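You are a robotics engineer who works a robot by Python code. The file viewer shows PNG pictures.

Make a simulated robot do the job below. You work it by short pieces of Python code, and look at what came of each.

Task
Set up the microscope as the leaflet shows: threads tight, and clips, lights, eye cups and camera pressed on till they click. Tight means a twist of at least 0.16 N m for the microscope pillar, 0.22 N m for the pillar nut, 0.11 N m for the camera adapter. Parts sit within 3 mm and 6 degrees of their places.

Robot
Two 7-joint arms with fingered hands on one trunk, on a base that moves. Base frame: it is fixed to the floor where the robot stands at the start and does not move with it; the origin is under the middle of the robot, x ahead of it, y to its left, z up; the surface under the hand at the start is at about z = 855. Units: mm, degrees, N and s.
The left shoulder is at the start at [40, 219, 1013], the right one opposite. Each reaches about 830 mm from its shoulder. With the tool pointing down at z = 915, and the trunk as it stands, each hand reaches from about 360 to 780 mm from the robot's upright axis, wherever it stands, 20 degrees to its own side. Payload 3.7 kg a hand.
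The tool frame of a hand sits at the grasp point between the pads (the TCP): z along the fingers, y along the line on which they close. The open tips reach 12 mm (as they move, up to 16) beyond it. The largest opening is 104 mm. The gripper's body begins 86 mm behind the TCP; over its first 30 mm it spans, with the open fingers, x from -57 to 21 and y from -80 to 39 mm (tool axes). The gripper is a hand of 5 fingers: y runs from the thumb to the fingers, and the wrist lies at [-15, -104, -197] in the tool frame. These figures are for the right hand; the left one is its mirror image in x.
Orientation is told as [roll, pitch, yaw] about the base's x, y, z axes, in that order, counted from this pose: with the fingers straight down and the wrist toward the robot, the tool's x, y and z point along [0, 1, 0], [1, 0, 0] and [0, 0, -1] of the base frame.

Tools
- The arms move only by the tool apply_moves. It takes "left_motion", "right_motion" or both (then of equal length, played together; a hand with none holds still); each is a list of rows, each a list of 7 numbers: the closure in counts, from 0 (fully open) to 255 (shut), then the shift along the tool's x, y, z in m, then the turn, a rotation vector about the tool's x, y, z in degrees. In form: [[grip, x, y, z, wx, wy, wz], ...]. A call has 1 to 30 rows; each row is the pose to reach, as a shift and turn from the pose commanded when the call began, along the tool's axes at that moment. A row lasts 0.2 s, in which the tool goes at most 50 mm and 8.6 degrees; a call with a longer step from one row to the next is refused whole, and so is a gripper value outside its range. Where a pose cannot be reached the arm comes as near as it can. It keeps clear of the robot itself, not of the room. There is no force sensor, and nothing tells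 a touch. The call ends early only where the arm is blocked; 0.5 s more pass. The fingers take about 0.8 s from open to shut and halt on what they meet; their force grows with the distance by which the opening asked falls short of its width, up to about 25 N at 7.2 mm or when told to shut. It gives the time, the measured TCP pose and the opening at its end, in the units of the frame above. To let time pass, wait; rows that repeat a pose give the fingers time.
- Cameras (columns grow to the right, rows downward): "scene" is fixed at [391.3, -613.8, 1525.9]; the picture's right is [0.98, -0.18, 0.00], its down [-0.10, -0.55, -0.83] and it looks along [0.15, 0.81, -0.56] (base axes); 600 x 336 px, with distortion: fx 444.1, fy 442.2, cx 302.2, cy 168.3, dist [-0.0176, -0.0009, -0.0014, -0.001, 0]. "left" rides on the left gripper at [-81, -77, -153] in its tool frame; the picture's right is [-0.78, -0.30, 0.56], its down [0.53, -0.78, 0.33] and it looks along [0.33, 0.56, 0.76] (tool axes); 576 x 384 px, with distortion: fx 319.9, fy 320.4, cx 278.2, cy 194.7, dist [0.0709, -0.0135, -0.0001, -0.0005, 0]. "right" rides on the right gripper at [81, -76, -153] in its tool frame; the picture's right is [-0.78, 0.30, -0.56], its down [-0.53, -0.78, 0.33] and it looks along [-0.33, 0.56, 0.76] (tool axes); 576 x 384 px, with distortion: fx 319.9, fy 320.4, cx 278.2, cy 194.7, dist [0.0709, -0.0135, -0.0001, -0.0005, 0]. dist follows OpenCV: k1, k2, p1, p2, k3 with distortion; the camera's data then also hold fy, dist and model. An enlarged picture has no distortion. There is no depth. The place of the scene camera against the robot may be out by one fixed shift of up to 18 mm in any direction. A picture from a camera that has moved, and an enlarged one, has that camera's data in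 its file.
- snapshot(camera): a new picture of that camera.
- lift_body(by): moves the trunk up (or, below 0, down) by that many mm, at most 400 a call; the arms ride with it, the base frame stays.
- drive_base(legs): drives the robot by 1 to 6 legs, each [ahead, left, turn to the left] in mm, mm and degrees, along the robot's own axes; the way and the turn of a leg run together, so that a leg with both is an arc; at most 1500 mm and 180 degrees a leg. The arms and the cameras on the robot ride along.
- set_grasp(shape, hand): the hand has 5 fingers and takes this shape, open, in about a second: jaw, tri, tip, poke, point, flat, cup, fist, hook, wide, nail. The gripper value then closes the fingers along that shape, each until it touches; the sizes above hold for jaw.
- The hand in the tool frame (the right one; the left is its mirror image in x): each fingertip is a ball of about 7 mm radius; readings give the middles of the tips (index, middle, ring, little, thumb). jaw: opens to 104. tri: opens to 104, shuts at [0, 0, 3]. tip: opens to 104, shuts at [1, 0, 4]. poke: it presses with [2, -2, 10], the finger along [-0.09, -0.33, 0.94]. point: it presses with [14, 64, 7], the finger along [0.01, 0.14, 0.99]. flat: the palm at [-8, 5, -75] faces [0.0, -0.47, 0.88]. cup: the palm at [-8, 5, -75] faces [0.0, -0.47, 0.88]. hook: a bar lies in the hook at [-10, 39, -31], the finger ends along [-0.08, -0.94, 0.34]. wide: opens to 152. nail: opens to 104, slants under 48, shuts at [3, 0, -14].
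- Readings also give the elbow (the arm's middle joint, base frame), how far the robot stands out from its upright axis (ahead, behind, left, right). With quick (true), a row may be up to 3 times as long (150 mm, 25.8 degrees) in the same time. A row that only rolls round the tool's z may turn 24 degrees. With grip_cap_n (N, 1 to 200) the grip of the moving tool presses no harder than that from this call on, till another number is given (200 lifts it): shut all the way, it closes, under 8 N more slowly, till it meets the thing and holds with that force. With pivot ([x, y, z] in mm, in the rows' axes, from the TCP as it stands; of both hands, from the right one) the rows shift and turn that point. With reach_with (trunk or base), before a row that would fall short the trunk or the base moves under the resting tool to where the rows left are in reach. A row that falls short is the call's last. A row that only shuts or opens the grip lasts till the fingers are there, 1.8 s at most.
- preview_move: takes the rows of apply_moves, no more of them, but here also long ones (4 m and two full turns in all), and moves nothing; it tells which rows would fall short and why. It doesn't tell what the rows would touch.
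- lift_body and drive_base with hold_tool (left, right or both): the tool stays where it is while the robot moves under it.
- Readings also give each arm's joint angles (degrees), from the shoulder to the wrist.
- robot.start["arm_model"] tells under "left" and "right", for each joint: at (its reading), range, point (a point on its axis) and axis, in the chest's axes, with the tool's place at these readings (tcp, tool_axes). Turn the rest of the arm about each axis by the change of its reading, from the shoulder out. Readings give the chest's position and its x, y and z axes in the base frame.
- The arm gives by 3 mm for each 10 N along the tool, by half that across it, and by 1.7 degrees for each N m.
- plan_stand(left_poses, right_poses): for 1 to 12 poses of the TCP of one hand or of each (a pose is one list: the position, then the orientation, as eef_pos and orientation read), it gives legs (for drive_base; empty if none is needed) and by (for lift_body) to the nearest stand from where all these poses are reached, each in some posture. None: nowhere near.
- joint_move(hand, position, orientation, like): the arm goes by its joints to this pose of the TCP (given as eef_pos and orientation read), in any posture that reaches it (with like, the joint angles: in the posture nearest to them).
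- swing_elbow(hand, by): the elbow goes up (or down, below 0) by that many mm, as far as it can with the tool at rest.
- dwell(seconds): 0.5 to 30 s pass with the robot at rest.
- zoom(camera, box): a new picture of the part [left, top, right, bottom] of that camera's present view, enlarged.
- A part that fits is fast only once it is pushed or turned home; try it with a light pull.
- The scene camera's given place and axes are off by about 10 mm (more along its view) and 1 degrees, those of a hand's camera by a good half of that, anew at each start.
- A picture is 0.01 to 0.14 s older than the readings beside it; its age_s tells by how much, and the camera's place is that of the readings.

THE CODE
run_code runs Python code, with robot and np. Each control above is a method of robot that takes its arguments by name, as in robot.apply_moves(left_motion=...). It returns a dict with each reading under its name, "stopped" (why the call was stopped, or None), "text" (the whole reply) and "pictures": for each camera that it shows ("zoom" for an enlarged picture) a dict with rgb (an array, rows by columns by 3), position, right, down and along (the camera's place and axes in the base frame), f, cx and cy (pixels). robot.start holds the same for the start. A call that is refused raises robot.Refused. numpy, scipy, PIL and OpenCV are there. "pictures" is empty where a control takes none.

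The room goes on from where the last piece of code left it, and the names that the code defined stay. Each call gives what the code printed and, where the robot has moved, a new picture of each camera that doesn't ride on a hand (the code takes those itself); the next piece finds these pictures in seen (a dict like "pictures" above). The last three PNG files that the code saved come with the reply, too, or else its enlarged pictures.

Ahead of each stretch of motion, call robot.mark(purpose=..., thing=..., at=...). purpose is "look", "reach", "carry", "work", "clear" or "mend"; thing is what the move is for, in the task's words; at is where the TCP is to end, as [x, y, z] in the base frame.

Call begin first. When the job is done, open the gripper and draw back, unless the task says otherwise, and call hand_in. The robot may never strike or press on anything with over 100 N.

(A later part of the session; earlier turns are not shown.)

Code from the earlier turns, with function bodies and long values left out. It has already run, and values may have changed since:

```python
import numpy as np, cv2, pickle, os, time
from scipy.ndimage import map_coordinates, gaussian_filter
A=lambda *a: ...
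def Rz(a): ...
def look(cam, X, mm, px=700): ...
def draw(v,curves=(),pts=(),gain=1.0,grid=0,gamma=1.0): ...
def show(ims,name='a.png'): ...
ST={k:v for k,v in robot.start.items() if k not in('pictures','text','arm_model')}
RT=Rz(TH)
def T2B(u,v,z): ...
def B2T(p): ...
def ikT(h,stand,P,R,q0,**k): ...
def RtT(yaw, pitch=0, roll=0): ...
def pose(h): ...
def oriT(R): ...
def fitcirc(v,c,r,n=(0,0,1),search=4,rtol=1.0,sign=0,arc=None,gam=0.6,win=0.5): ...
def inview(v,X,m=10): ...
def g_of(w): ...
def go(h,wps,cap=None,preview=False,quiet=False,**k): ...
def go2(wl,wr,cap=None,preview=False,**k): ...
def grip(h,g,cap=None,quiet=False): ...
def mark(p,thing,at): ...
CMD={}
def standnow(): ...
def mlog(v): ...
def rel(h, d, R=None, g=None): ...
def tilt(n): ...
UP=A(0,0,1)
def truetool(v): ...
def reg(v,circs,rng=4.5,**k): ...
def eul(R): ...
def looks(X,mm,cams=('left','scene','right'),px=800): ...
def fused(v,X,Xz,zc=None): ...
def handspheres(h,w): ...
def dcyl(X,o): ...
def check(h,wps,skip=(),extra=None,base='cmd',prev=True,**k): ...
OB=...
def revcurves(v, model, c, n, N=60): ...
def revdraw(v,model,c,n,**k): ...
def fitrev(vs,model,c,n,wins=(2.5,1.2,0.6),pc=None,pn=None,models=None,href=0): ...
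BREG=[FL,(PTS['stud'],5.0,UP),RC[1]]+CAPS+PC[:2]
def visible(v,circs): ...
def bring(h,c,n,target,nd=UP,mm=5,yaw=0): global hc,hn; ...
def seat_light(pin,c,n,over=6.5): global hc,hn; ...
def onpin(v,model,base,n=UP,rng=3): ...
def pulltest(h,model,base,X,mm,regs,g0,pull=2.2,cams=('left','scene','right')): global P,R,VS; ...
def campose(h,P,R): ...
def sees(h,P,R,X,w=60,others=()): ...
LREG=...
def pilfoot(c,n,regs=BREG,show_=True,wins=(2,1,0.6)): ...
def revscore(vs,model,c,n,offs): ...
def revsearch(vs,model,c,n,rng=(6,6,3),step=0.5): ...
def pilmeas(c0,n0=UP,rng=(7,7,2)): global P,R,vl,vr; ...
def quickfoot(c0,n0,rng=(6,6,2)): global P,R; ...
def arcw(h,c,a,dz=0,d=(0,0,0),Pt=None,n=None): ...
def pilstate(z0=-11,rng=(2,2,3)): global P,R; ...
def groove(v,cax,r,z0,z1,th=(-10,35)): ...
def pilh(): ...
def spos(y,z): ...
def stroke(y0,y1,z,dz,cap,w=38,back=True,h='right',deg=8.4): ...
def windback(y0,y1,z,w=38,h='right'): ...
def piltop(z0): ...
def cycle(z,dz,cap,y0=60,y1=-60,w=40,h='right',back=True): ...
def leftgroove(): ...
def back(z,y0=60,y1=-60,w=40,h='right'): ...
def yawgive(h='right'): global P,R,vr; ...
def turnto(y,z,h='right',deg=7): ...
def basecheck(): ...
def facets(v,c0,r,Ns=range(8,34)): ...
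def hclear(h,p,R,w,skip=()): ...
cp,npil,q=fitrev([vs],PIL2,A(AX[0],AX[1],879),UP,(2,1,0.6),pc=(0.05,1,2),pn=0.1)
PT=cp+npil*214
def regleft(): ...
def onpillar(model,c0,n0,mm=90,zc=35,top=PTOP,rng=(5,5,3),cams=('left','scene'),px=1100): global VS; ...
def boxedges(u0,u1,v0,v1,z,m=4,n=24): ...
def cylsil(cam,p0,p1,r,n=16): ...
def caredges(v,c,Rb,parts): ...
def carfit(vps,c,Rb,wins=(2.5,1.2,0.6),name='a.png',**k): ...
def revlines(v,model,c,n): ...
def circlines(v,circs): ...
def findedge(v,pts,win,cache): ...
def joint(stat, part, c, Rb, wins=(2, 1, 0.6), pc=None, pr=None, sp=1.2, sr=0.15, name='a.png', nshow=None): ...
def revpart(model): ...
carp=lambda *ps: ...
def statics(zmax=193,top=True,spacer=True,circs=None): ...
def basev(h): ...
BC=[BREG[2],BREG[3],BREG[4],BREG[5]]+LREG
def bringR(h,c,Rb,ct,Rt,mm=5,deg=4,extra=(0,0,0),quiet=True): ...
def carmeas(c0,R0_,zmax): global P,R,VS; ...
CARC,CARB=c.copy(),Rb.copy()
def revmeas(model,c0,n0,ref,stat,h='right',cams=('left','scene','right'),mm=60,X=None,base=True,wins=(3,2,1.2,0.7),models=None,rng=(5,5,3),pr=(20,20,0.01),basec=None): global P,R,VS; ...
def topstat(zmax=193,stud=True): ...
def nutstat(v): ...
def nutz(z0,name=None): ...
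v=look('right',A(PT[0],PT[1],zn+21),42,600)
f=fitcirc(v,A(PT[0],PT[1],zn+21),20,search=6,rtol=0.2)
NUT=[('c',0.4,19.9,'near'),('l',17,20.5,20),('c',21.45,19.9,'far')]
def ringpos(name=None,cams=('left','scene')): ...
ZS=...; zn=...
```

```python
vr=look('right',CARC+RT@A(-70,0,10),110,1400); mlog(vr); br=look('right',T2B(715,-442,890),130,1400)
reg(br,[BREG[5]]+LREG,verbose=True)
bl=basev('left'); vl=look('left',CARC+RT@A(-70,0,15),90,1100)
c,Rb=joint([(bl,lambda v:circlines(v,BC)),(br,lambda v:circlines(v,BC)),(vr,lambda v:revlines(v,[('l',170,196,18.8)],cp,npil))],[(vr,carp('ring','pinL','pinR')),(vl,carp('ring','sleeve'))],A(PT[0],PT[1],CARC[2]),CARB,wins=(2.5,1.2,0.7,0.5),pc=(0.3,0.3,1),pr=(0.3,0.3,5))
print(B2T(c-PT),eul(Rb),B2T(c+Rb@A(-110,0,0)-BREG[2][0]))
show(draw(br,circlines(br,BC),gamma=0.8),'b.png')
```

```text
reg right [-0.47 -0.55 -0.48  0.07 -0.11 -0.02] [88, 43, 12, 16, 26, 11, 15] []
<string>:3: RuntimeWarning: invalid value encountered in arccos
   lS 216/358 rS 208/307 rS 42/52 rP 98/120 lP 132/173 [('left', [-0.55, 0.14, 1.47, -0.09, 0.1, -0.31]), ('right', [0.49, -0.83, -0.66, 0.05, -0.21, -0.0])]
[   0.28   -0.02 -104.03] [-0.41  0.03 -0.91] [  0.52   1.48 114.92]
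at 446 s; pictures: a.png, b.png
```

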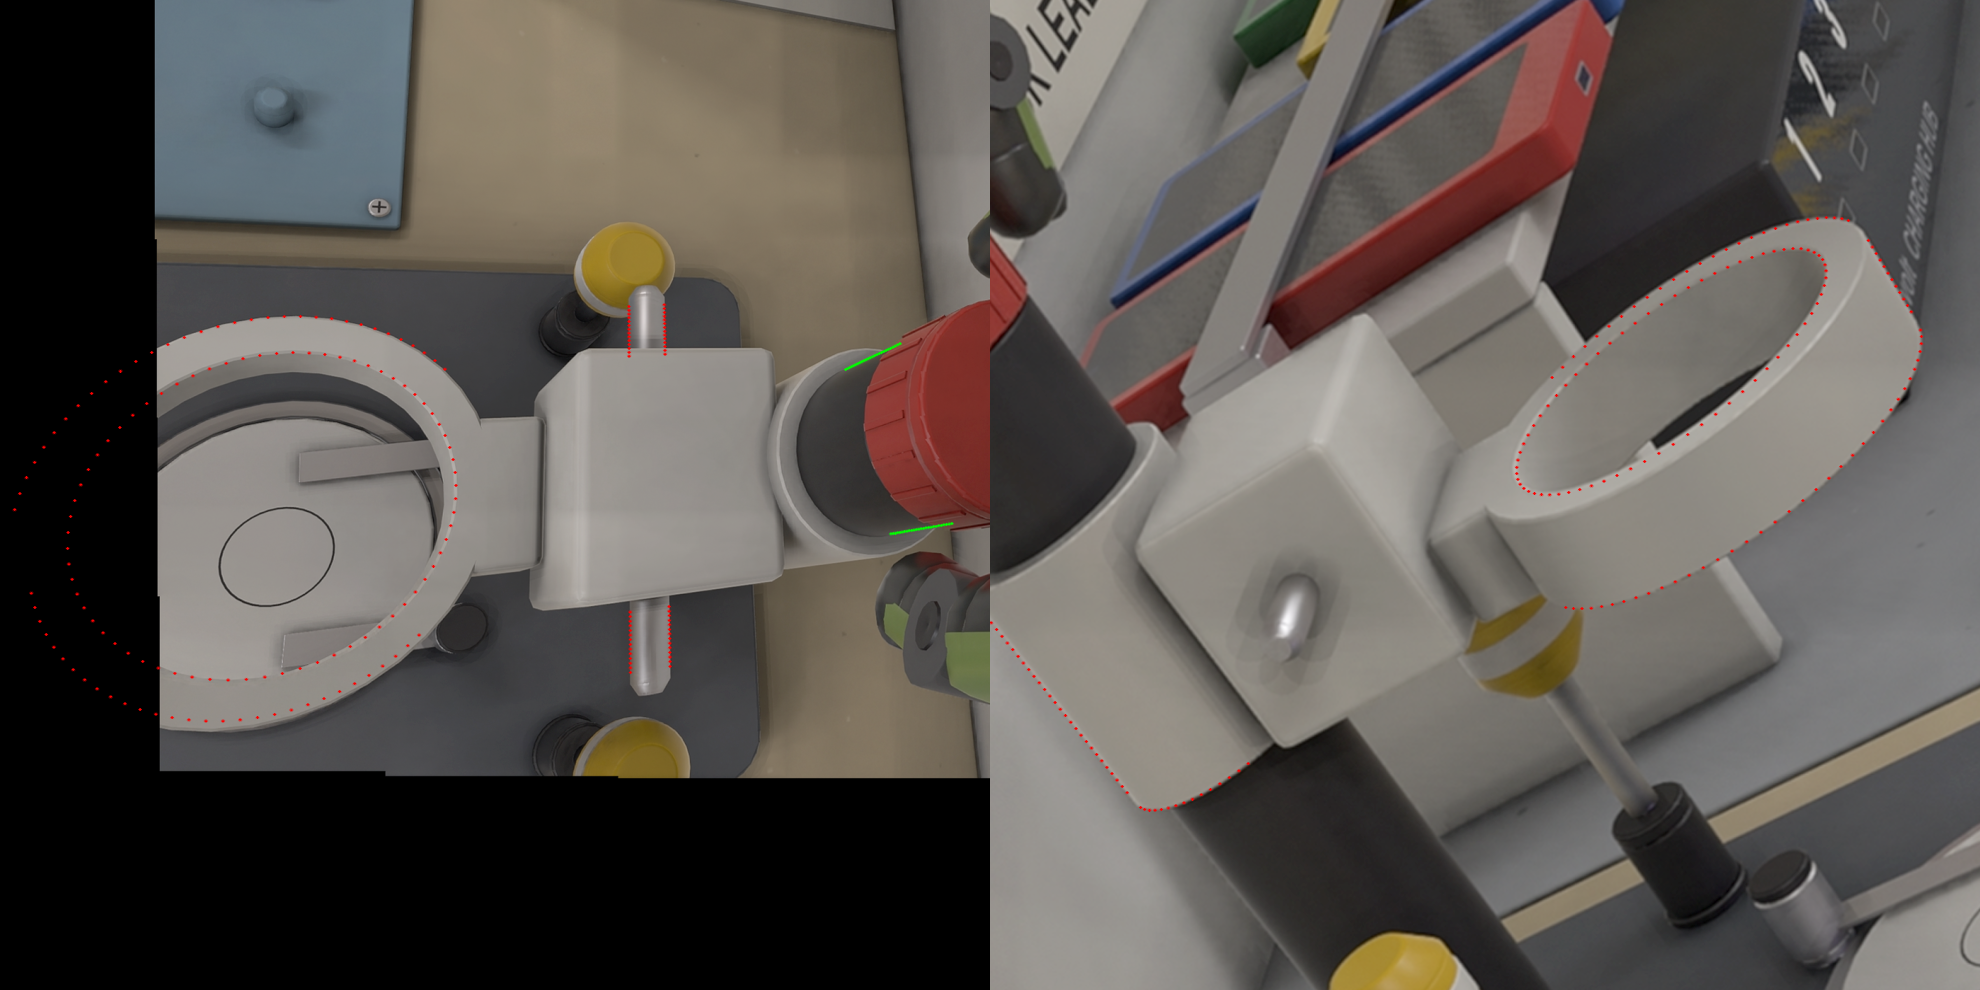

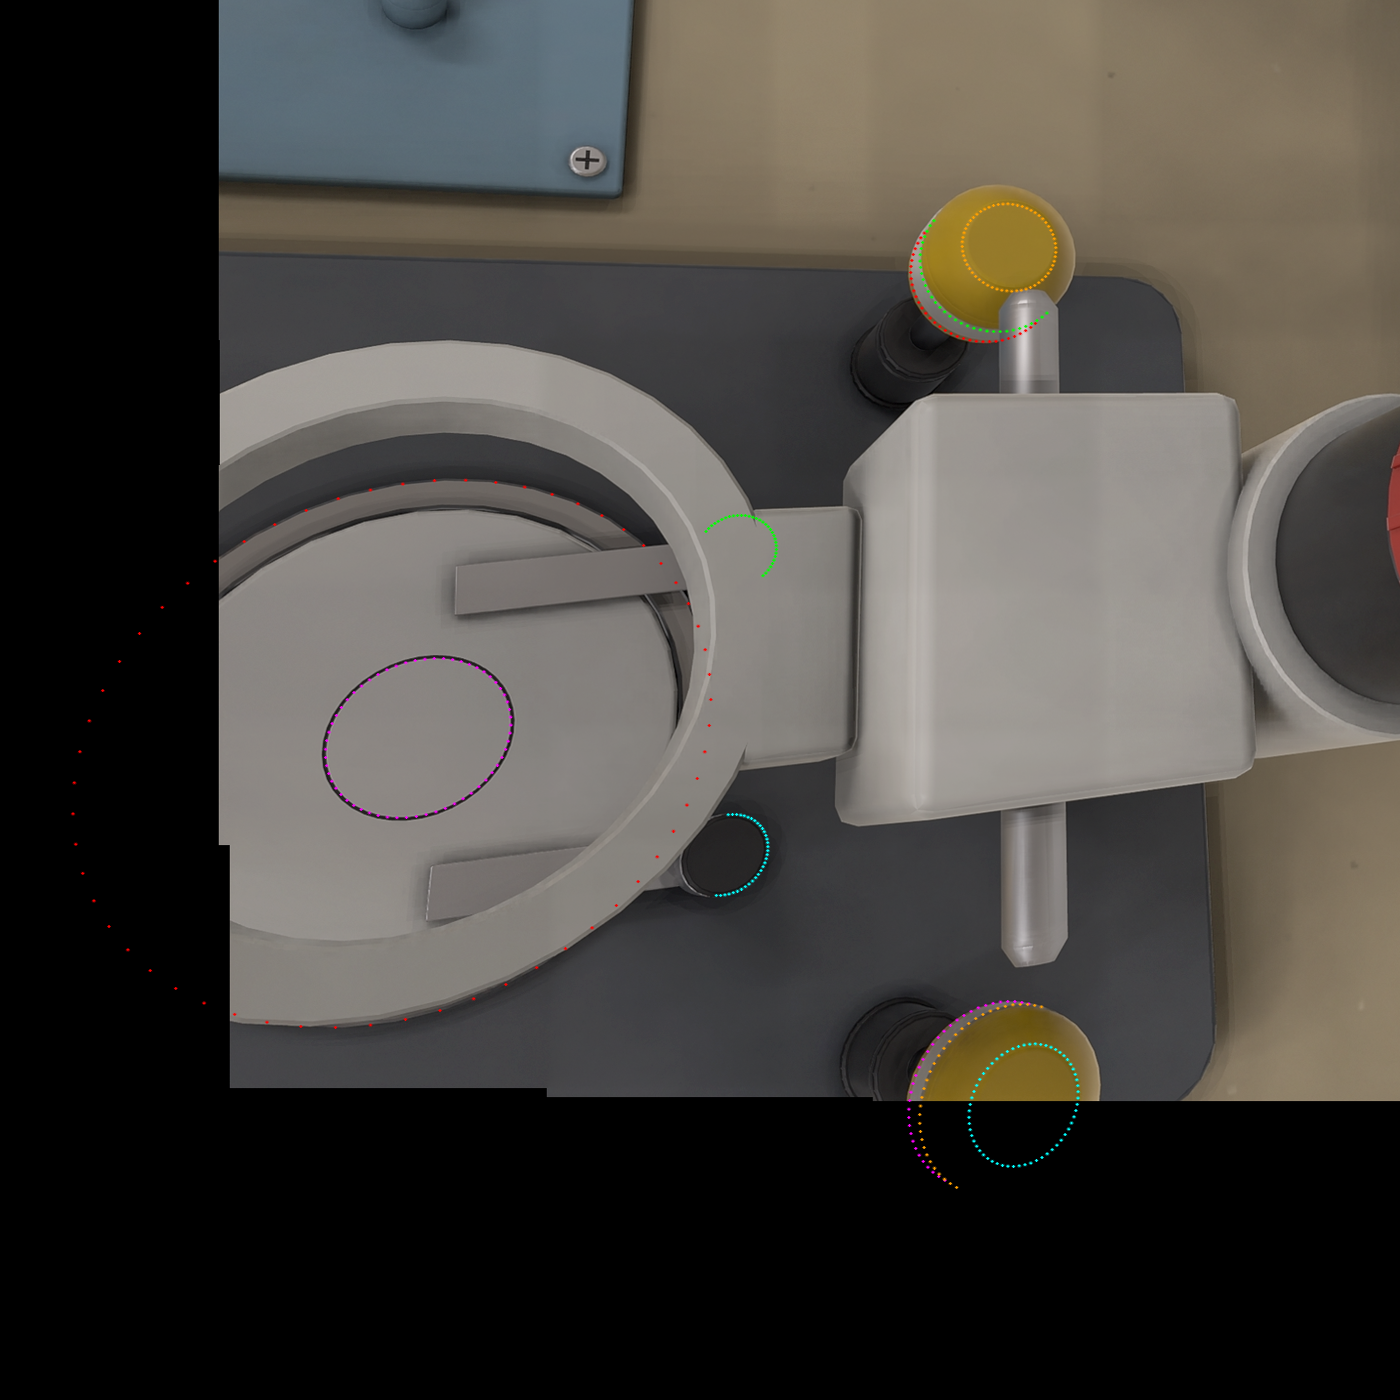

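```python
CARB=Rb.copy()
ringpos(cams=('left',))
cycle(ZS,-0.5,14,w=55,back=False); ZS-=0.5; yawgive(); ringpos(cams=('left',))
back(ZS,w=55); z0=zn; zn=nutz(zn-0.5,'b.png')
```

```text
lS 170/384 lP 128/184 [('left', [-0.35, 0.07, 2.14, -0.08, 0.09, -0.32])]
  carrier yaw [-0.37  0.2  -1.35] ring over stage [  0.35   2.38 115.28]
450.9 17 give [-1.49  1.02 -0.58] -60.15
  turn give: read [-0.26 -0.15 -0.15] camera read [-0.3  -0.19 -0.18] seen [-0.31 -0.15 -0.12] q7 [101.3, 8.8, -95.0, 47.7, 63.0, -99.5, 94.3] [[9.2, 21.1, 5.5], [-8.6, 21.6, 4.4], [0.4, -25.5, 2.8]]
   lS 165/381 lP 127/185 [('left', [0.66, 0.39, 2.56, -0.11, 0.05, -0.29])]
  carrier yaw [-0.44  0.29 -1.37] ring over stage [  0.43   2.47 115.37]
  nut z -12.94 0.02 [-0.19 -0.05] [[77, 83]]
at 454 s; pictures: scene, b.png
```

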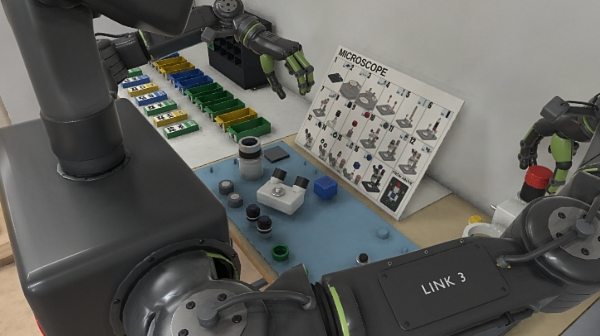

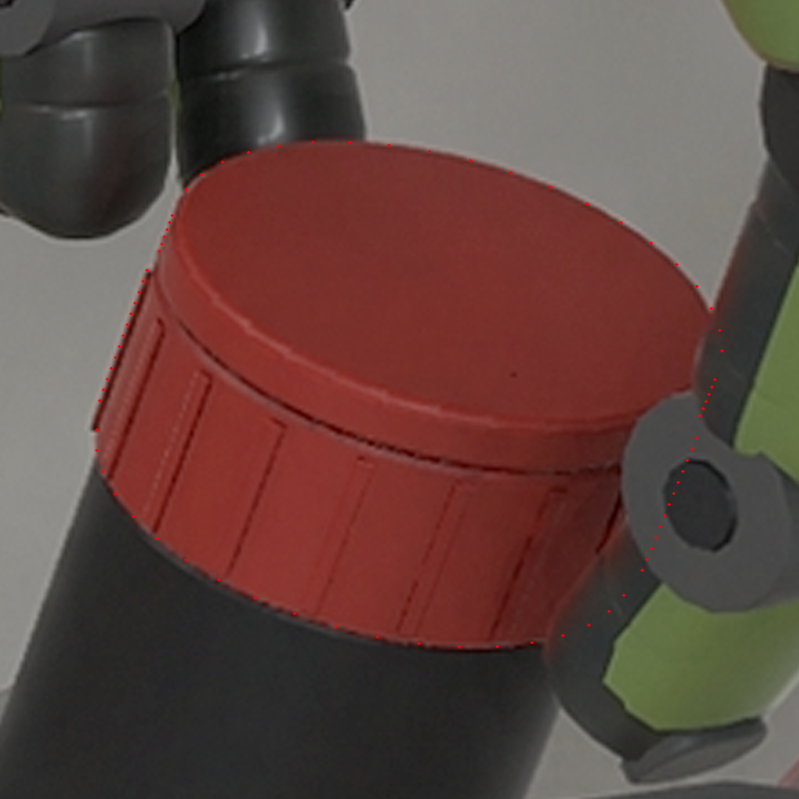

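```python
def ribs(v,cz,r=20.3,hs=(4,13),N=None,span=50):
    w=v.pose()[0]-cz; t0=np.arctan2(w[1],w[0]); t=t0+np.radians(np.arange(-span,span,0.25)); g=cv2.GaussianBlur(v.img.astype('f4').mean(-1),(0,0),1.0); s=0
    for h in np.linspace(hs[0],hs[1],12):
        u=v.proj(cz+np.c_[r*np.cos(t),r*np.sin(t),0*t+h]).astype('f4'); s=s+cv2.remap(g,u[None,:,0],u[None,:,1],1)[0]
    e=np.abs(np.gradient(gaussian_filter(s,1.5))); e=e/(gaussian_filter(e,40)+1e-6); F={k:(e*np.hanning(len(e))*np.exp(-1j*k*t)).sum()/len(e) for k in ([N] if N else range(12,30))}; k=max(F,key=lambda k:abs(F[k]))
    return k,round(abs(F[k]),2),round(np.degrees(-np.angle(F[k]))/k%(360/k),1)
def nutcheck():
    yawgive(); cz=A(PT[0],PT[1],zn); v=look('right',cz+A(0,0,10),32,800); f=fitcirc(v,cz+A(0,0,21.5),20,search=3,rtol=0.1); print('  yaw',round(oriT(CMD['right'][1])[2]),'ribs',ribs(v,f[0]-A(0,0,21.5),N=18)); c,Rb=ringpos(cams=('left',)); return eul(Rb)[2],v
ims=[nutcheck()[1]]
grip('right',255,cap=22,quiet=True)
for y in(35,10,-15):
    turnto(y,ZS-0.1,deg=6); yw,v=nutcheck(); ims.append(v)
    if yw<-1.9: break
show([cv2.resize(i.img,(490,490),interpolation=cv2.INTER_AREA) for i in ims],'a.png')
```

```text
turn give: read [-0.14 -0.04  0.35] camera read [-0.07 -0.    0.32] seen [-0.07 -0.05  0.43] q7 [93.4, 22.1, -72.2, 39.2, 102.3, -77.3, -43.9] [[8.8, 34.0, 4.0], [-9.5, 34.9, 4.2], [0.2, -35.4, 2.5]]
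  yaw 60 ribs (18, np.float64(0.26), np.float64(4.7))
   lS 175/382 lP 131/184 [('left', [0.21, 0.44, 1.65, -0.11, 0.13, -0.29])]
  carrier yaw [-0.35  0.21 -1.29] ring over stage [  0.36   2.29 115.29]
  turn give: read [-0.25  0.19 -0.15] camera read [-0.23  0.17 -0.03] seen [-0.31  0.14  0.13] q7 [95.5, 29.9, -81.1, 59.6, 91.4, -65.7, -5.4] [[9.7, 22.0, 3.9], [-7.6, 21.1, 4.4], [-0.2, -25.0, 2.6]]
  yaw 35 ribs (18, np.float64(0.26), np.float64(19.5))
   lS 170/390 lP 132/185 [('left', [1.26, -0.09, 2.78, -0.0, 0.08, -0.31])]
  carrier yaw [-0.45  0.22 -1.56] ring over stage [  0.38   2.8  115.48]
  turn give: read [ 0.16  0.23 -0.05] camera read [ 0.09  0.11 -0.02] seen [ 0.13  0.11 -0.1 ] q7 [98.7, 30.5, -87.9, 68.8, 76.2, -66.4, 31.5] [[9.7, 22.0, 3.9], [-7.6, 21.1, 4.4], [-0.2, -25.0, 2.6]]
  yaw 10 ribs (18, np.float64(0.25), np.float64(14.1))
   lS 173/384 lP 130/183 [('left', [1.33, -0.07, 2.78, -0.01, 0.03, -0.31])]
  carrier yaw [-0.45  0.28 -1.76] ring over stage [  0.38   3.18 115.76]
  turn give: read [-0.07  0.12 -0.05] camera read [-0.02  0.1   0.  ] seen [ 0.06 -0.   -0.06] q7 [100.7, 25.7, -91.3, 69.3, 65.9, -77.3, 60.8] [[9.2, 22.1, 4.4], [-8.8, 20.8, 4.1], [1.1, -24.4, 3.7]]
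  yaw -15 ribs (18, np.float64(0.25), np.float64(7.8))
   lS 178/377 lP 126/184 [('left', [-0.07, 0.52, 1.59, -0.1, 0.11, -0.28])]
  carrier yaw [-0.31  0.4  -1.93] ring over stage [  0.35   3.47 115.61]
at 461 s; pictures: scene, a.png
```

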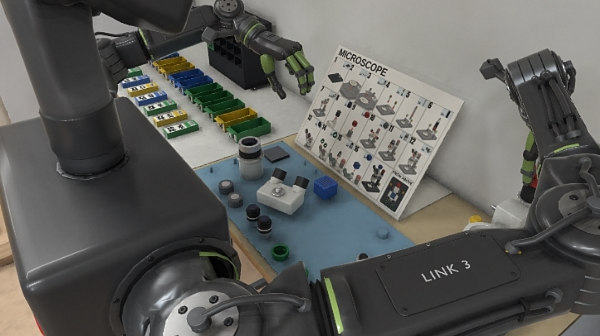

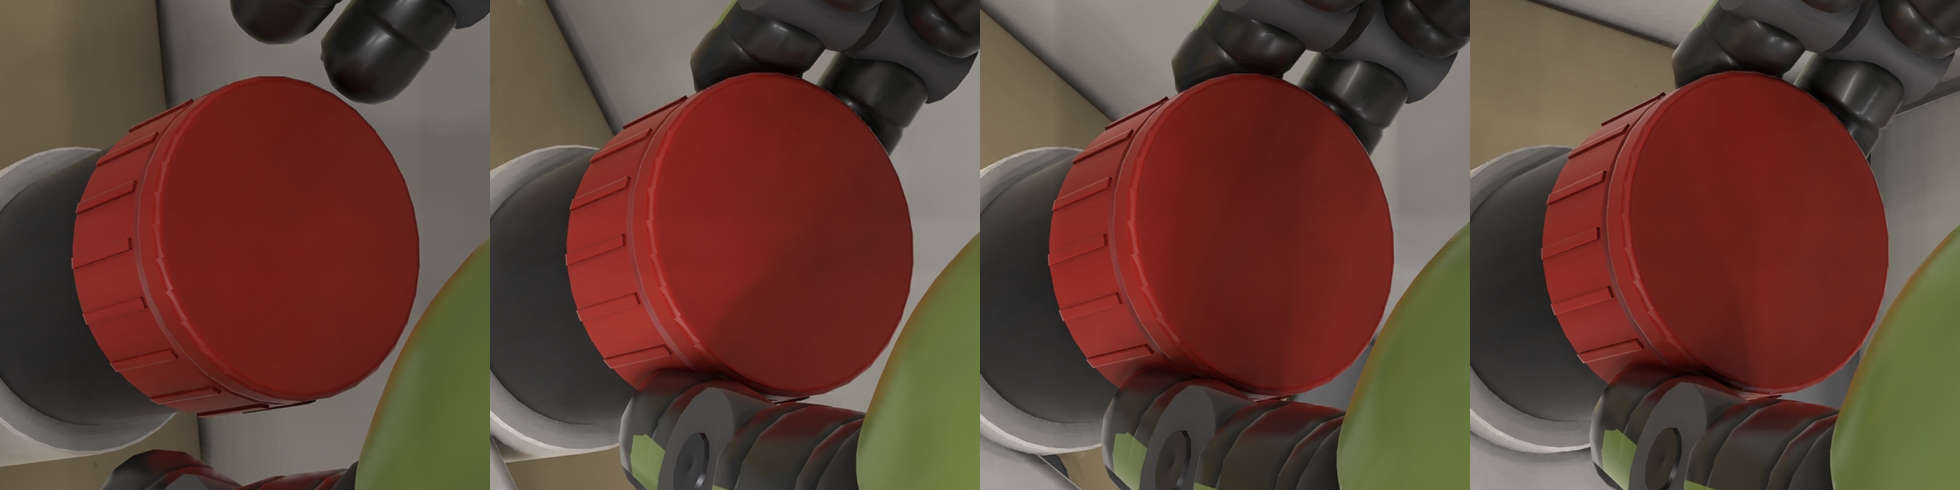

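```python
def ringpos2(name='a.png'):
    vr=look('right',CARC+RT@A(-50,0,10),110,1400); mlog(vr); br=look('right',T2B(735,-442,890),130,1400)
    cc=[x for x in BC if inview(br,x[0],40)]; reg(br,cc,verbose=False)
    bl=basev('left'); reg(bl,BREG[2:]+LREG,verbose=False); vl=look('left',CARC+RT@A(-60,0,25),110,1300)
    sp=lambda v:revlines(v,[('l',170,196,18.8),('l',40,100,18.8)],cp,npil)
    c,Rb=joint([(bl,lambda v:circlines(v,BC)),(br,lambda v:circlines(v,cc)),(vr,sp),(vl,sp)],[(vr,carp('ring','pinL','pinR','sleeve')),(vl,carp('ring','sleeve'))],A(PT[0],PT[1],CARC[2]),CARB,wins=(2.5,1.2,0.7,0.5),pc=(0.3,0.3,1),pr=(0.3,0.3,5),name=name)
    print(B2T(c-PT),eul(Rb),'ring over stage',B2T(c+Rb@A(-110,0,0)-BREG[2][0])); return c,Rb
ringpos2(); print(B2T(pose('right')[0]-CMD['right'][0]))
```

```text
lS 193/357 rS 115/187 rS 39/66 lS 79/115 rP 81/82 lP 125/173 [('left', [0.75, 0.25, 1.24, -0.1, -0.01, -0.12]), ('right', [-1.56, -1.38, 2.7, 0.08, -0.1, 0.0])]
[   0.21   -0.21 -103.89] [-0.26  0.09 -1.61] ring over stage [  0.48   2.63 115.16]
[-1.17 -0.31  0.82]
at 461 s; pictures: a.png
```

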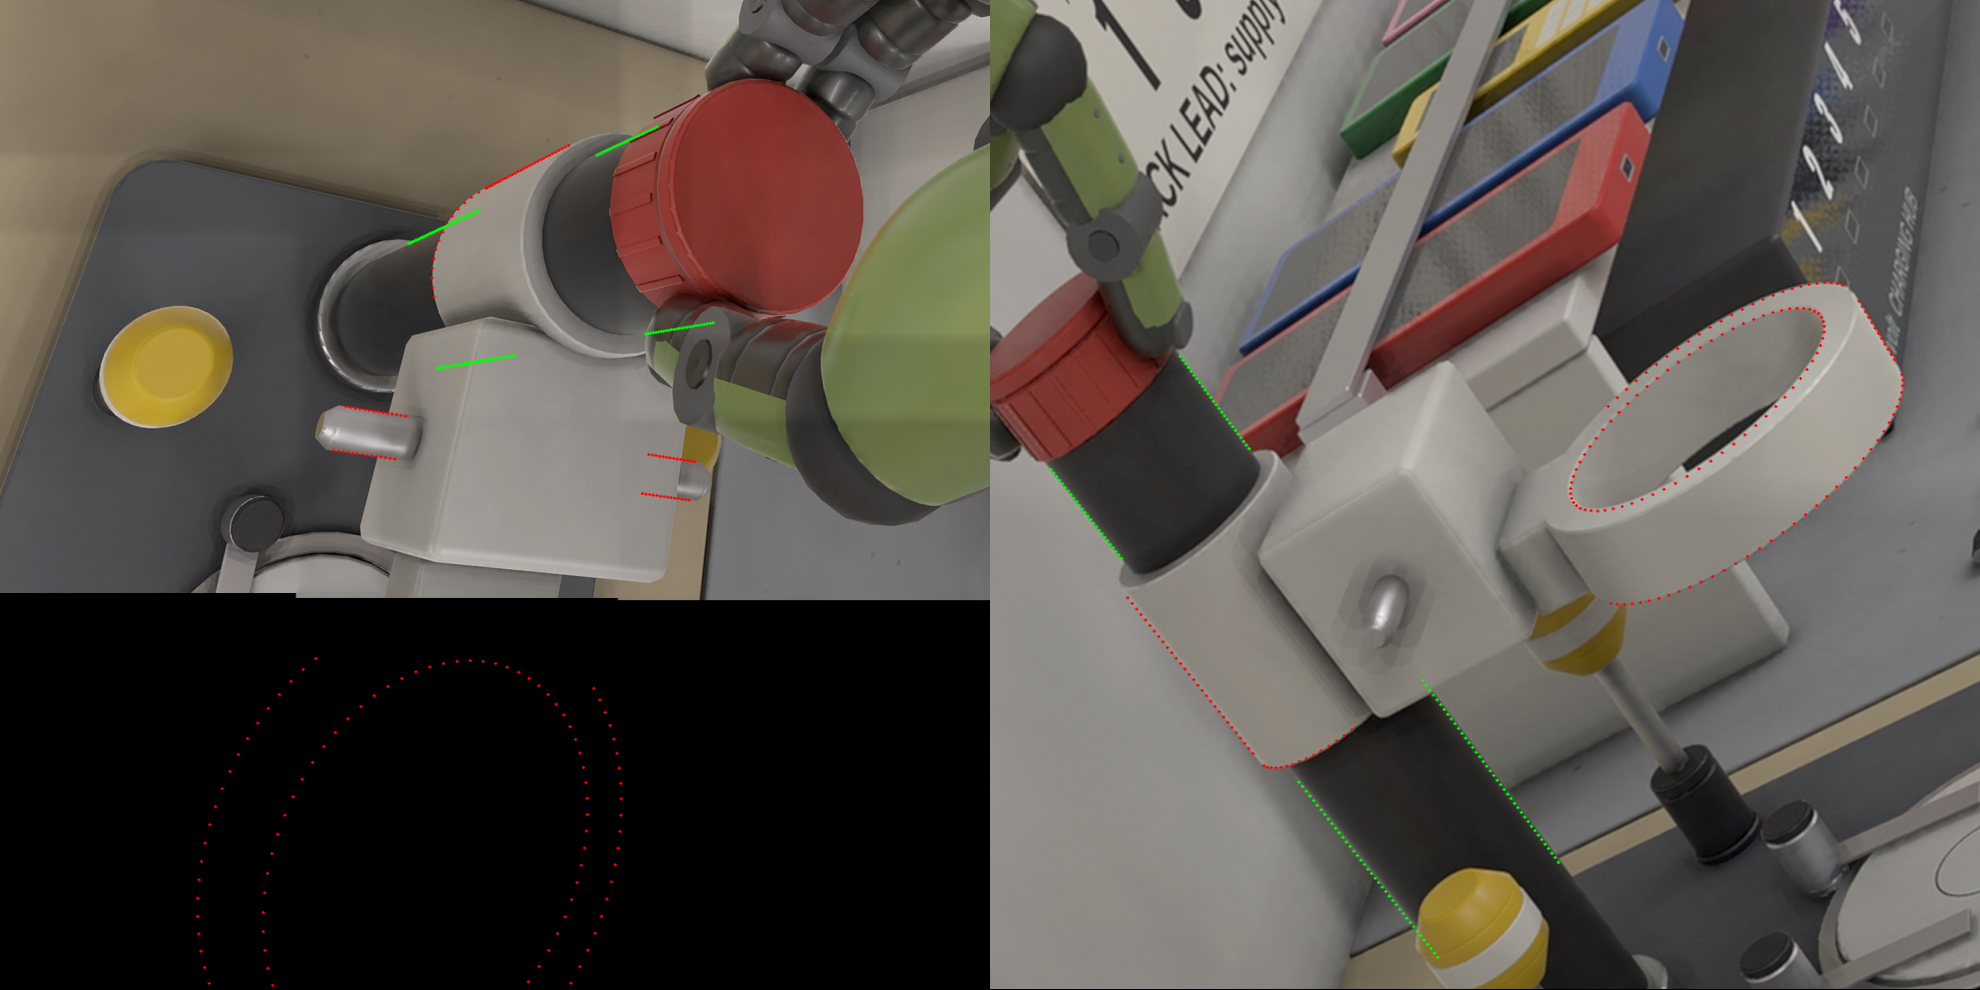

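```python
RL=RtT(-72,66); dirp=RT@A(np.cos(np.radians(-72)),np.sin(np.radians(-72)),0)
ringc=A(PT[0],PT[1],0)+RT@Rz(-1.6)@A(-110,0,0)+A(0,0,996)
Pl=ringc-dirp*(38+14)-A(0,0,3)
wl=[(T2B(630,-190,1060),RtT(-70,50),g_of(20)),(Pl-dirp*50+A(0,0,8),RL,255),(Pl-dirp*9,RL,255)]
OB['nutN']=(781.7,-442,20.5,1079,1101)
check('left',wl); print(B2T(Pl))
q,e,pts=ikT('left',standnow(),Pl,RL,A(ST['left_joint angles'])); print(q,e,B2T(pts[3]),B2T(pts[5]))
print(sees('left',Pl,RL,[ringc,PT,T2B(671,-442,876),T2B(752,-510,963)],w=0))
# distance between the two hands over the right hand's stroke
SL=handspheres('left',0); XL=Pl+SL[:,:3]@RL.T
for y in(60,0,-60):
    SR=handspheres('right',55); XR=spos(y,ZS)+SR[:,:3]@RtT(y).T
    print(y,(np.linalg.norm(XL[:,None]-XR[None],axis=-1)-SL[:,3][:,None]-SR[:,3][None]).min().round(0))
```

```text
clearance left 31 rows: [('carR', (7.3, 30, 4))]
  12 every row is in reach
[ 655.63 -389.25  993.  ]
[  39.61   15.87  -50.14   76.02  146.83  -32.15 -103.29] 0.03404661807823982 [370.76   8.88 972.48] [ 601.12 -172.88  977.78]
(array([ 526., -252.,  985.]), [(302, 237, 237, 0), (182, 199, 336, -2), (398, 392, 262, 40), (305, 278, 344, 4)])
60 119.0
0 90.0
-60 91.0
at 461 s; pictures: scene
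```

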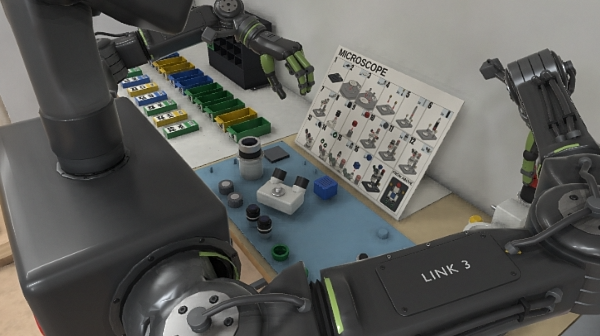

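```python
RL=RtT(-72,50); ringc[2]=998
Pl=ringc-dirp*(38+16)
wl=[(T2B(625,-190,1075),RtT(-70,42),g_of(20)),(Pl-dirp*50+A(0,0,8),RL,255),(Pl-dirp*7,RL,255)]
check('left',wl)
q,e,pts=ikT('left',standnow(),Pl,RL,A(ST['left_joint angles'])); print(q,e,B2T(pts[3]),B2T(pts[5]))
grip('right',g_of(55),quiet=True)
mark('reach','focus carrier',Pl)
go2(wl,[(spos(y,ZS),RtT(y)) for y in(10,35,60)],base='cmd',blend=20,mm=36)
def ringpos3(name='a.png',both=True):
    global vr,br
    vr=look('right',CARC+RT@A(-70,10,10),110,1400); mlog(vr); br=look('right',T2B(715,-442,890),130,1400)
    reg(br,[BREG[5]]+LREG,verbose=False)
    c,Rb=joint([(br,lambda v:circlines(v,[BREG[4],BREG[5]]+LREG)),(vr,lambda v:revlines(v,[('l',170,190,18.8)],cp,npil))],[(vr,carp('ring','pinL','pinR'))],A(PT[0],PT[1],CARC[2]),CARB,wins=(3.5,2,1.2,0.7,0.5),pc=(0.2,0.2,0.2),pr=(0.1,0.1,5),name=name)
    print(B2T(c-PT),eul(Rb),'ring over stage',B2T(c+Rb@A(-110,0,0)-BREG[2][0])); return c,Rb
c,Rb=ringpos3(); vl=look('left',Pl,70,900); show(vl,'b.png'); print(ST['left_fingertips'])
```

```text
clearance left 31 rows: [('carR', (3.7, 30, 4))]
  12 every row is in reach
[ 54.42  23.5  -66.22  83.84 128.01 -20.66 -70.64] 0.0050146711002688575 [ 410.38   46.98 1035.7 ] [ 601.92 -175.18 1044.74]
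left T [ 650.36 -382.53  997.  ] [  0.   -50.1  -71.95] w 0.0 q [ 55.  25. -68.  86. 131. -19. -73.] elb [ 406.   54. 1042.] t 466.8
   off from aim (table axes) [-2.49 -1.84 -1.  ] [-0.1  -0.03  0.05]
right T [ 782.09 -441.   1093.5 ] [ 0.3  -0.2  60.05] w 55.7 q [ 93.  22. -72.  40. 103. -77. -43.] elb [ 462. -606. 1227.] t 466.8
   off from aim (table axes) [-1.42  1.51  0.42] [0.32 0.16 0.05]
   rS 204/274 rS 35/40 rP 109/127 [('right', [0.22, 0.39, 0.61, 0.05, -0.01, 0.02]), ('right', [-0.07, 0.02, 1.67, 0.04, 0.0, 0.01])]
[   0.03   -0.02 -103.85] [-0.41  0.04 -1.56] ring over stage [  0.3    2.73 115.11]
[[-10.6, 3.7, 3.8], [9.5, -2.6, 0.9], [25.0, -5.9, -62.8], [36.8, -5.2, -68.3], [-1.6, 2.0, 1.0]]
at 480 s; pictures: scene, a.png, b.png
```

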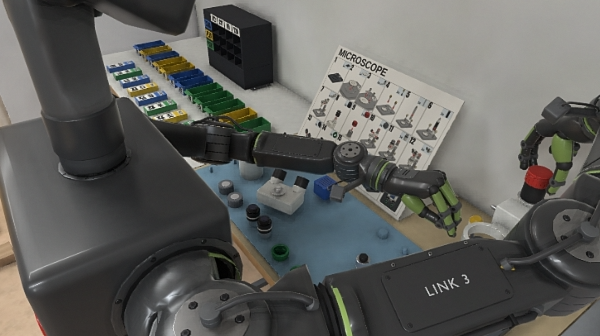

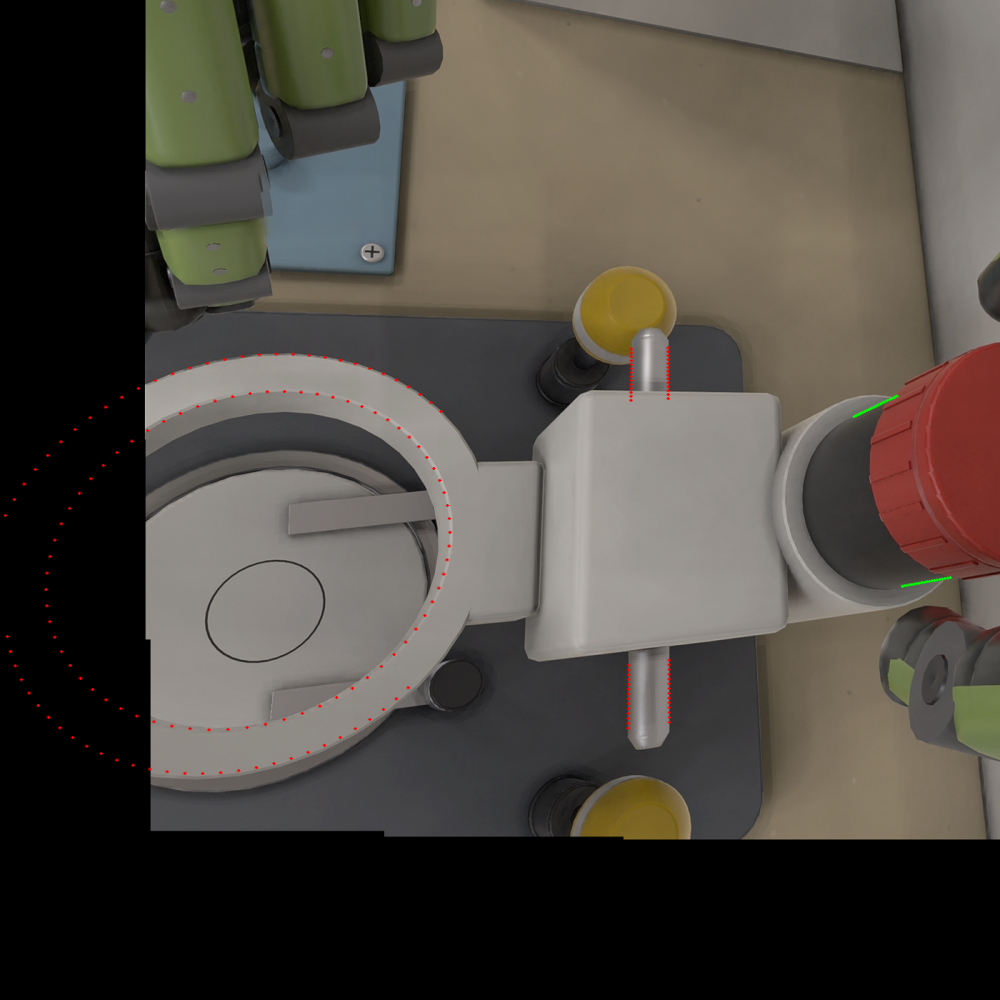

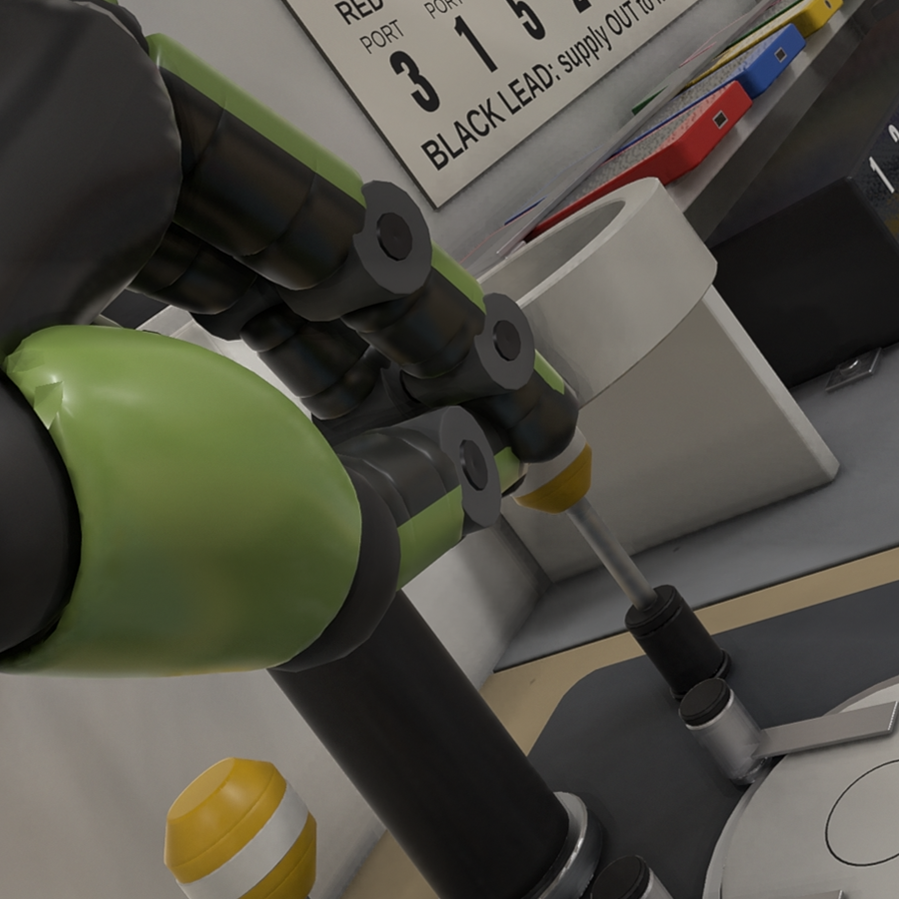

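```python
mark('work','focus carrier',Pl)
go('left',[rel('left',dirp*3.5+RT@A(1,0,0),g=g_of(6))],base='cmd',mm=1.5)
c,Rb=ringpos3(); print(ST['left_fingertips'])
v=look('right',Pl+dirp*12,40,800); show(draw(v,gamma=0.8),'b.png')
```

```text
left T [ 653.29 -386.2   997.3 ] [  0.   -50.1  -71.95] w 6.2 q [ 56.  24. -68.  85. 131. -20. -73.] elb [ 407.   51. 1038.] t 487.4
   off from aim (table axes) [-1.64 -2.18 -0.7 ] [-0.1  -0.03  0.05]
   rS 203/274 rS 26/39 rP 99/119 [('right', [0.22, -0.23, 0.6, -0.04, 0.0, -0.02])]
[  -0.07   -0.06 -103.92] [-0.4   0.01 -1.56] ring over stage [  0.19   2.69 114.99]
[[-8.4, 9.8, 3.8], [8.2, 10.3, 4.3], [25.2, -7.1, -55.1], [37.1, -7.8, -62.3], [-0.1, -10.4, 2.7]]
at 487 s; pictures: scene, a.png, b.png
```

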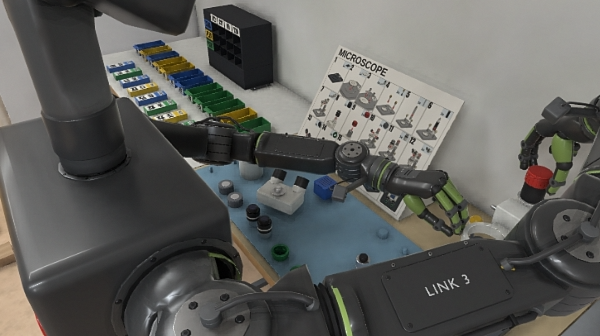

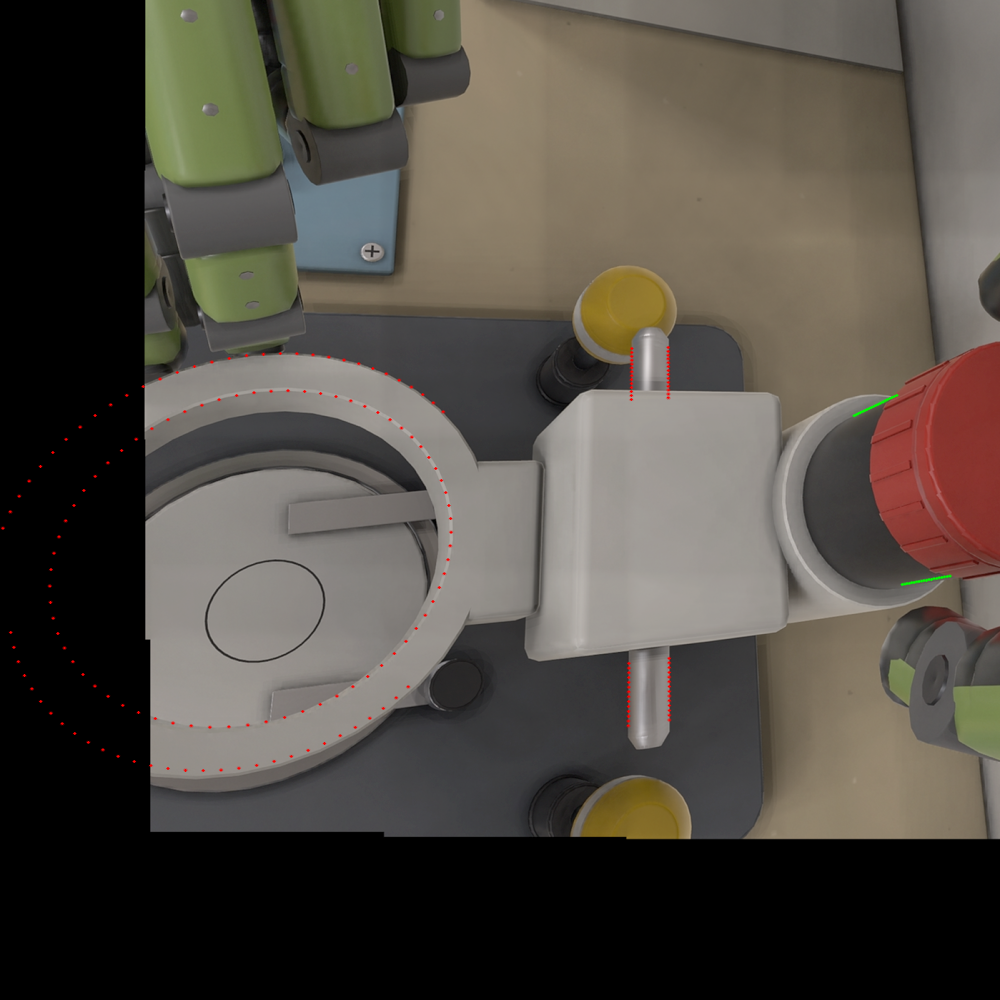

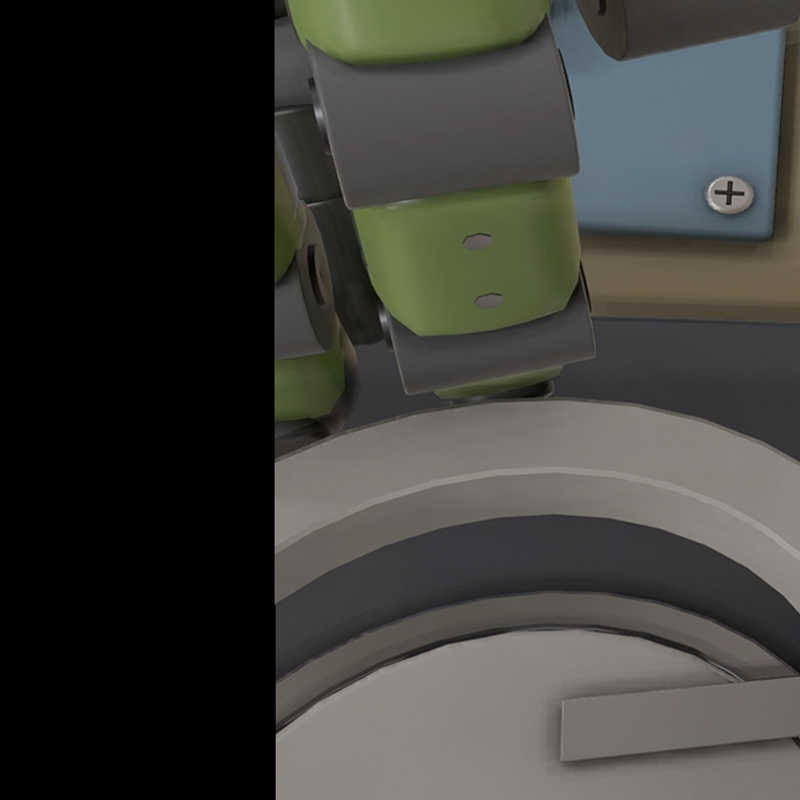

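```python
go('left',[rel('left',RT@A(0.5,-3.5,0))],base='cmd',mm=1.2)
c,Rb=ringpos3(); print(ST['left_fingertips'])
```

```text
left T [ 653.91 -390.34  998.3 ] [  0.   -50.1  -72.15] w 6.3 q [ 56.  24. -68.  84. 131. -19. -73.] elb [ 410.   47. 1043.] t 488.6
   off from aim (table axes) [-1.52 -2.82  0.3 ] [-0.1  -0.03 -0.15]
   rS 206/273 rS 24/39 rP 88/119 [('right', [0.2, -0.32, 0.53, -0.02, 0.0, -0.03])]
[  -0.03   -0.01 -103.94] [-0.41  0.01 -0.74] ring over stage [  0.21   1.17 114.97]
[[-8.4, 9.8, 3.8], [8.2, 10.3, 4.3], [25.2, -7.1, -55.1], [37.1, -7.8, -62.3], [-0.1, -10.4, 2.7]]
at 489 s; pictures: scene, a.png
```

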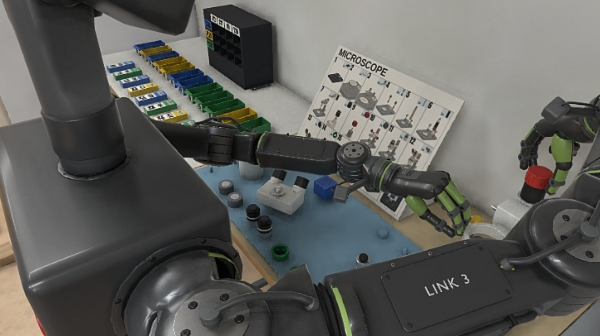

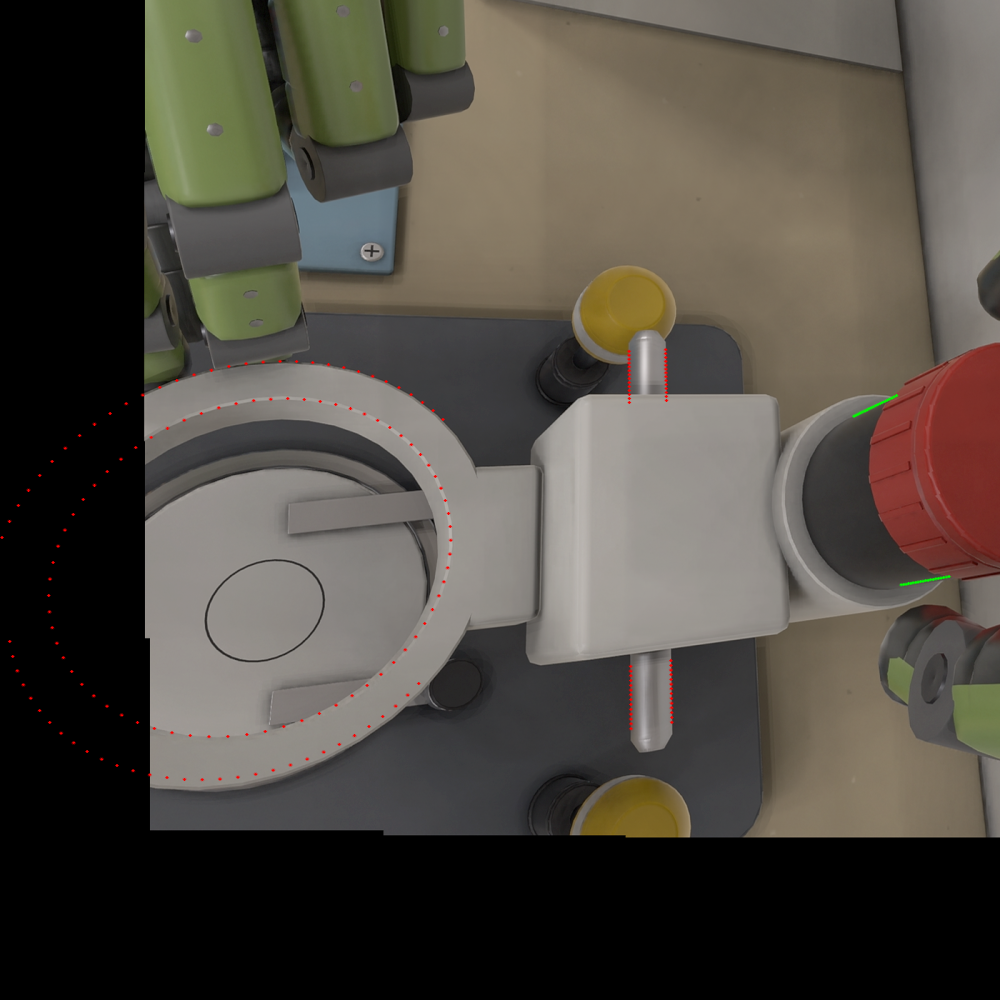

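```python
go('left',[rel('left',RT@A(0.2,-1.6,0))],base='cmd',mm=0.8,quiet=True)
c,Rb=ringpos3()
def nutcheck():
    yawgive(); cz=A(PT[0],PT[1],zn); v=look('right',cz+A(0,0,10),32,800); f=fitcirc(v,cz+A(0,0,21.5),20,search=3,rtol=0.1); print('  yaw',round(oriT(CMD['right'][1])[2]),'ribs',ribs(v,f[0]-A(0,0,21.5),N=18)); return v
zn=nutz(zn-0.3); ims=[nutcheck()]
mark('work','pillar nut',CMD['right'][0])
grip('right',255,cap=22,quiet=True)
for y in(45,30):
    turnto(y,ZS-0.1,deg=6); ims.append(nutcheck())
c,Rb=ringpos3('b.png')
show([cv2.resize(i.img,(490,490),interpolation=cv2.INTER_AREA) for i in ims],'a.png')
```

```text
rS 206/270 rS 26/40 rP 89/118 [('right', [0.1, -0.14, 0.32, 0.01, 0.01, -0.01])]
[   0.03    0.05 -103.92] [-0.42  0.02  0.26] ring over stage [  0.25  -0.69 115.  ]
  nut z -13.25 -0.08 [-0.2  -0.05] [[77, 83]]
  turn give: read [0.32 0.16 0.05] camera read [0.3  0.05 0.03] seen [0.38 0.02 0.08] q7 [93.2, 22.5, -72.3, 40.0, 102.7, -76.7, -43.3] [[8.7, 35.0, 3.6], [-9.1, 35.2, 4.2], [0.4, -36.3, 3.7]]
  yaw 60 ribs (18, np.float64(0.26), np.float64(7.4))
  turn give: read [ 0.35 -0.07  0.05] camera read [ 0.39 -0.19  0.08] seen [ 0.28 -0.12  0.25] q7 [94.3, 28.4, -78.5, 54.1, 97.7, -67.8, -20.5] [[10.6, 20.7, 4.2], [-8.8, 20.9, 4.4], [-1.7, -24.8, 2.9]]
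  yaw 45 ribs (18, np.float64(0.26), np.float64(15.5))
  turn give: read [0.45 0.03 0.15] camera read [0.49 0.03 0.12] seen [0.34 0.07 0.34] q7 [95.8, 30.8, -82.4, 62.6, 88.4, -64.3, 2.4] [[8.2, 21.3, 4.3], [-8.8, 20.9, 4.4], [0.3, -24.6, 2.5]]
  yaw 30 ribs (18, np.float64(0.26), np.float64(19.5))
   rS 168/212 rS 13/33 rP 77/92 [('right', [-0.32, -0.54, 0.69, 0.01, -0.03, -0.25])]
[   0.04    0.06 -103.87] [-0.42  0.05 -0.04] ring over stage [  0.26  -0.1  115.11]
at 494 s; pictures: scene, b.png, a.png
```

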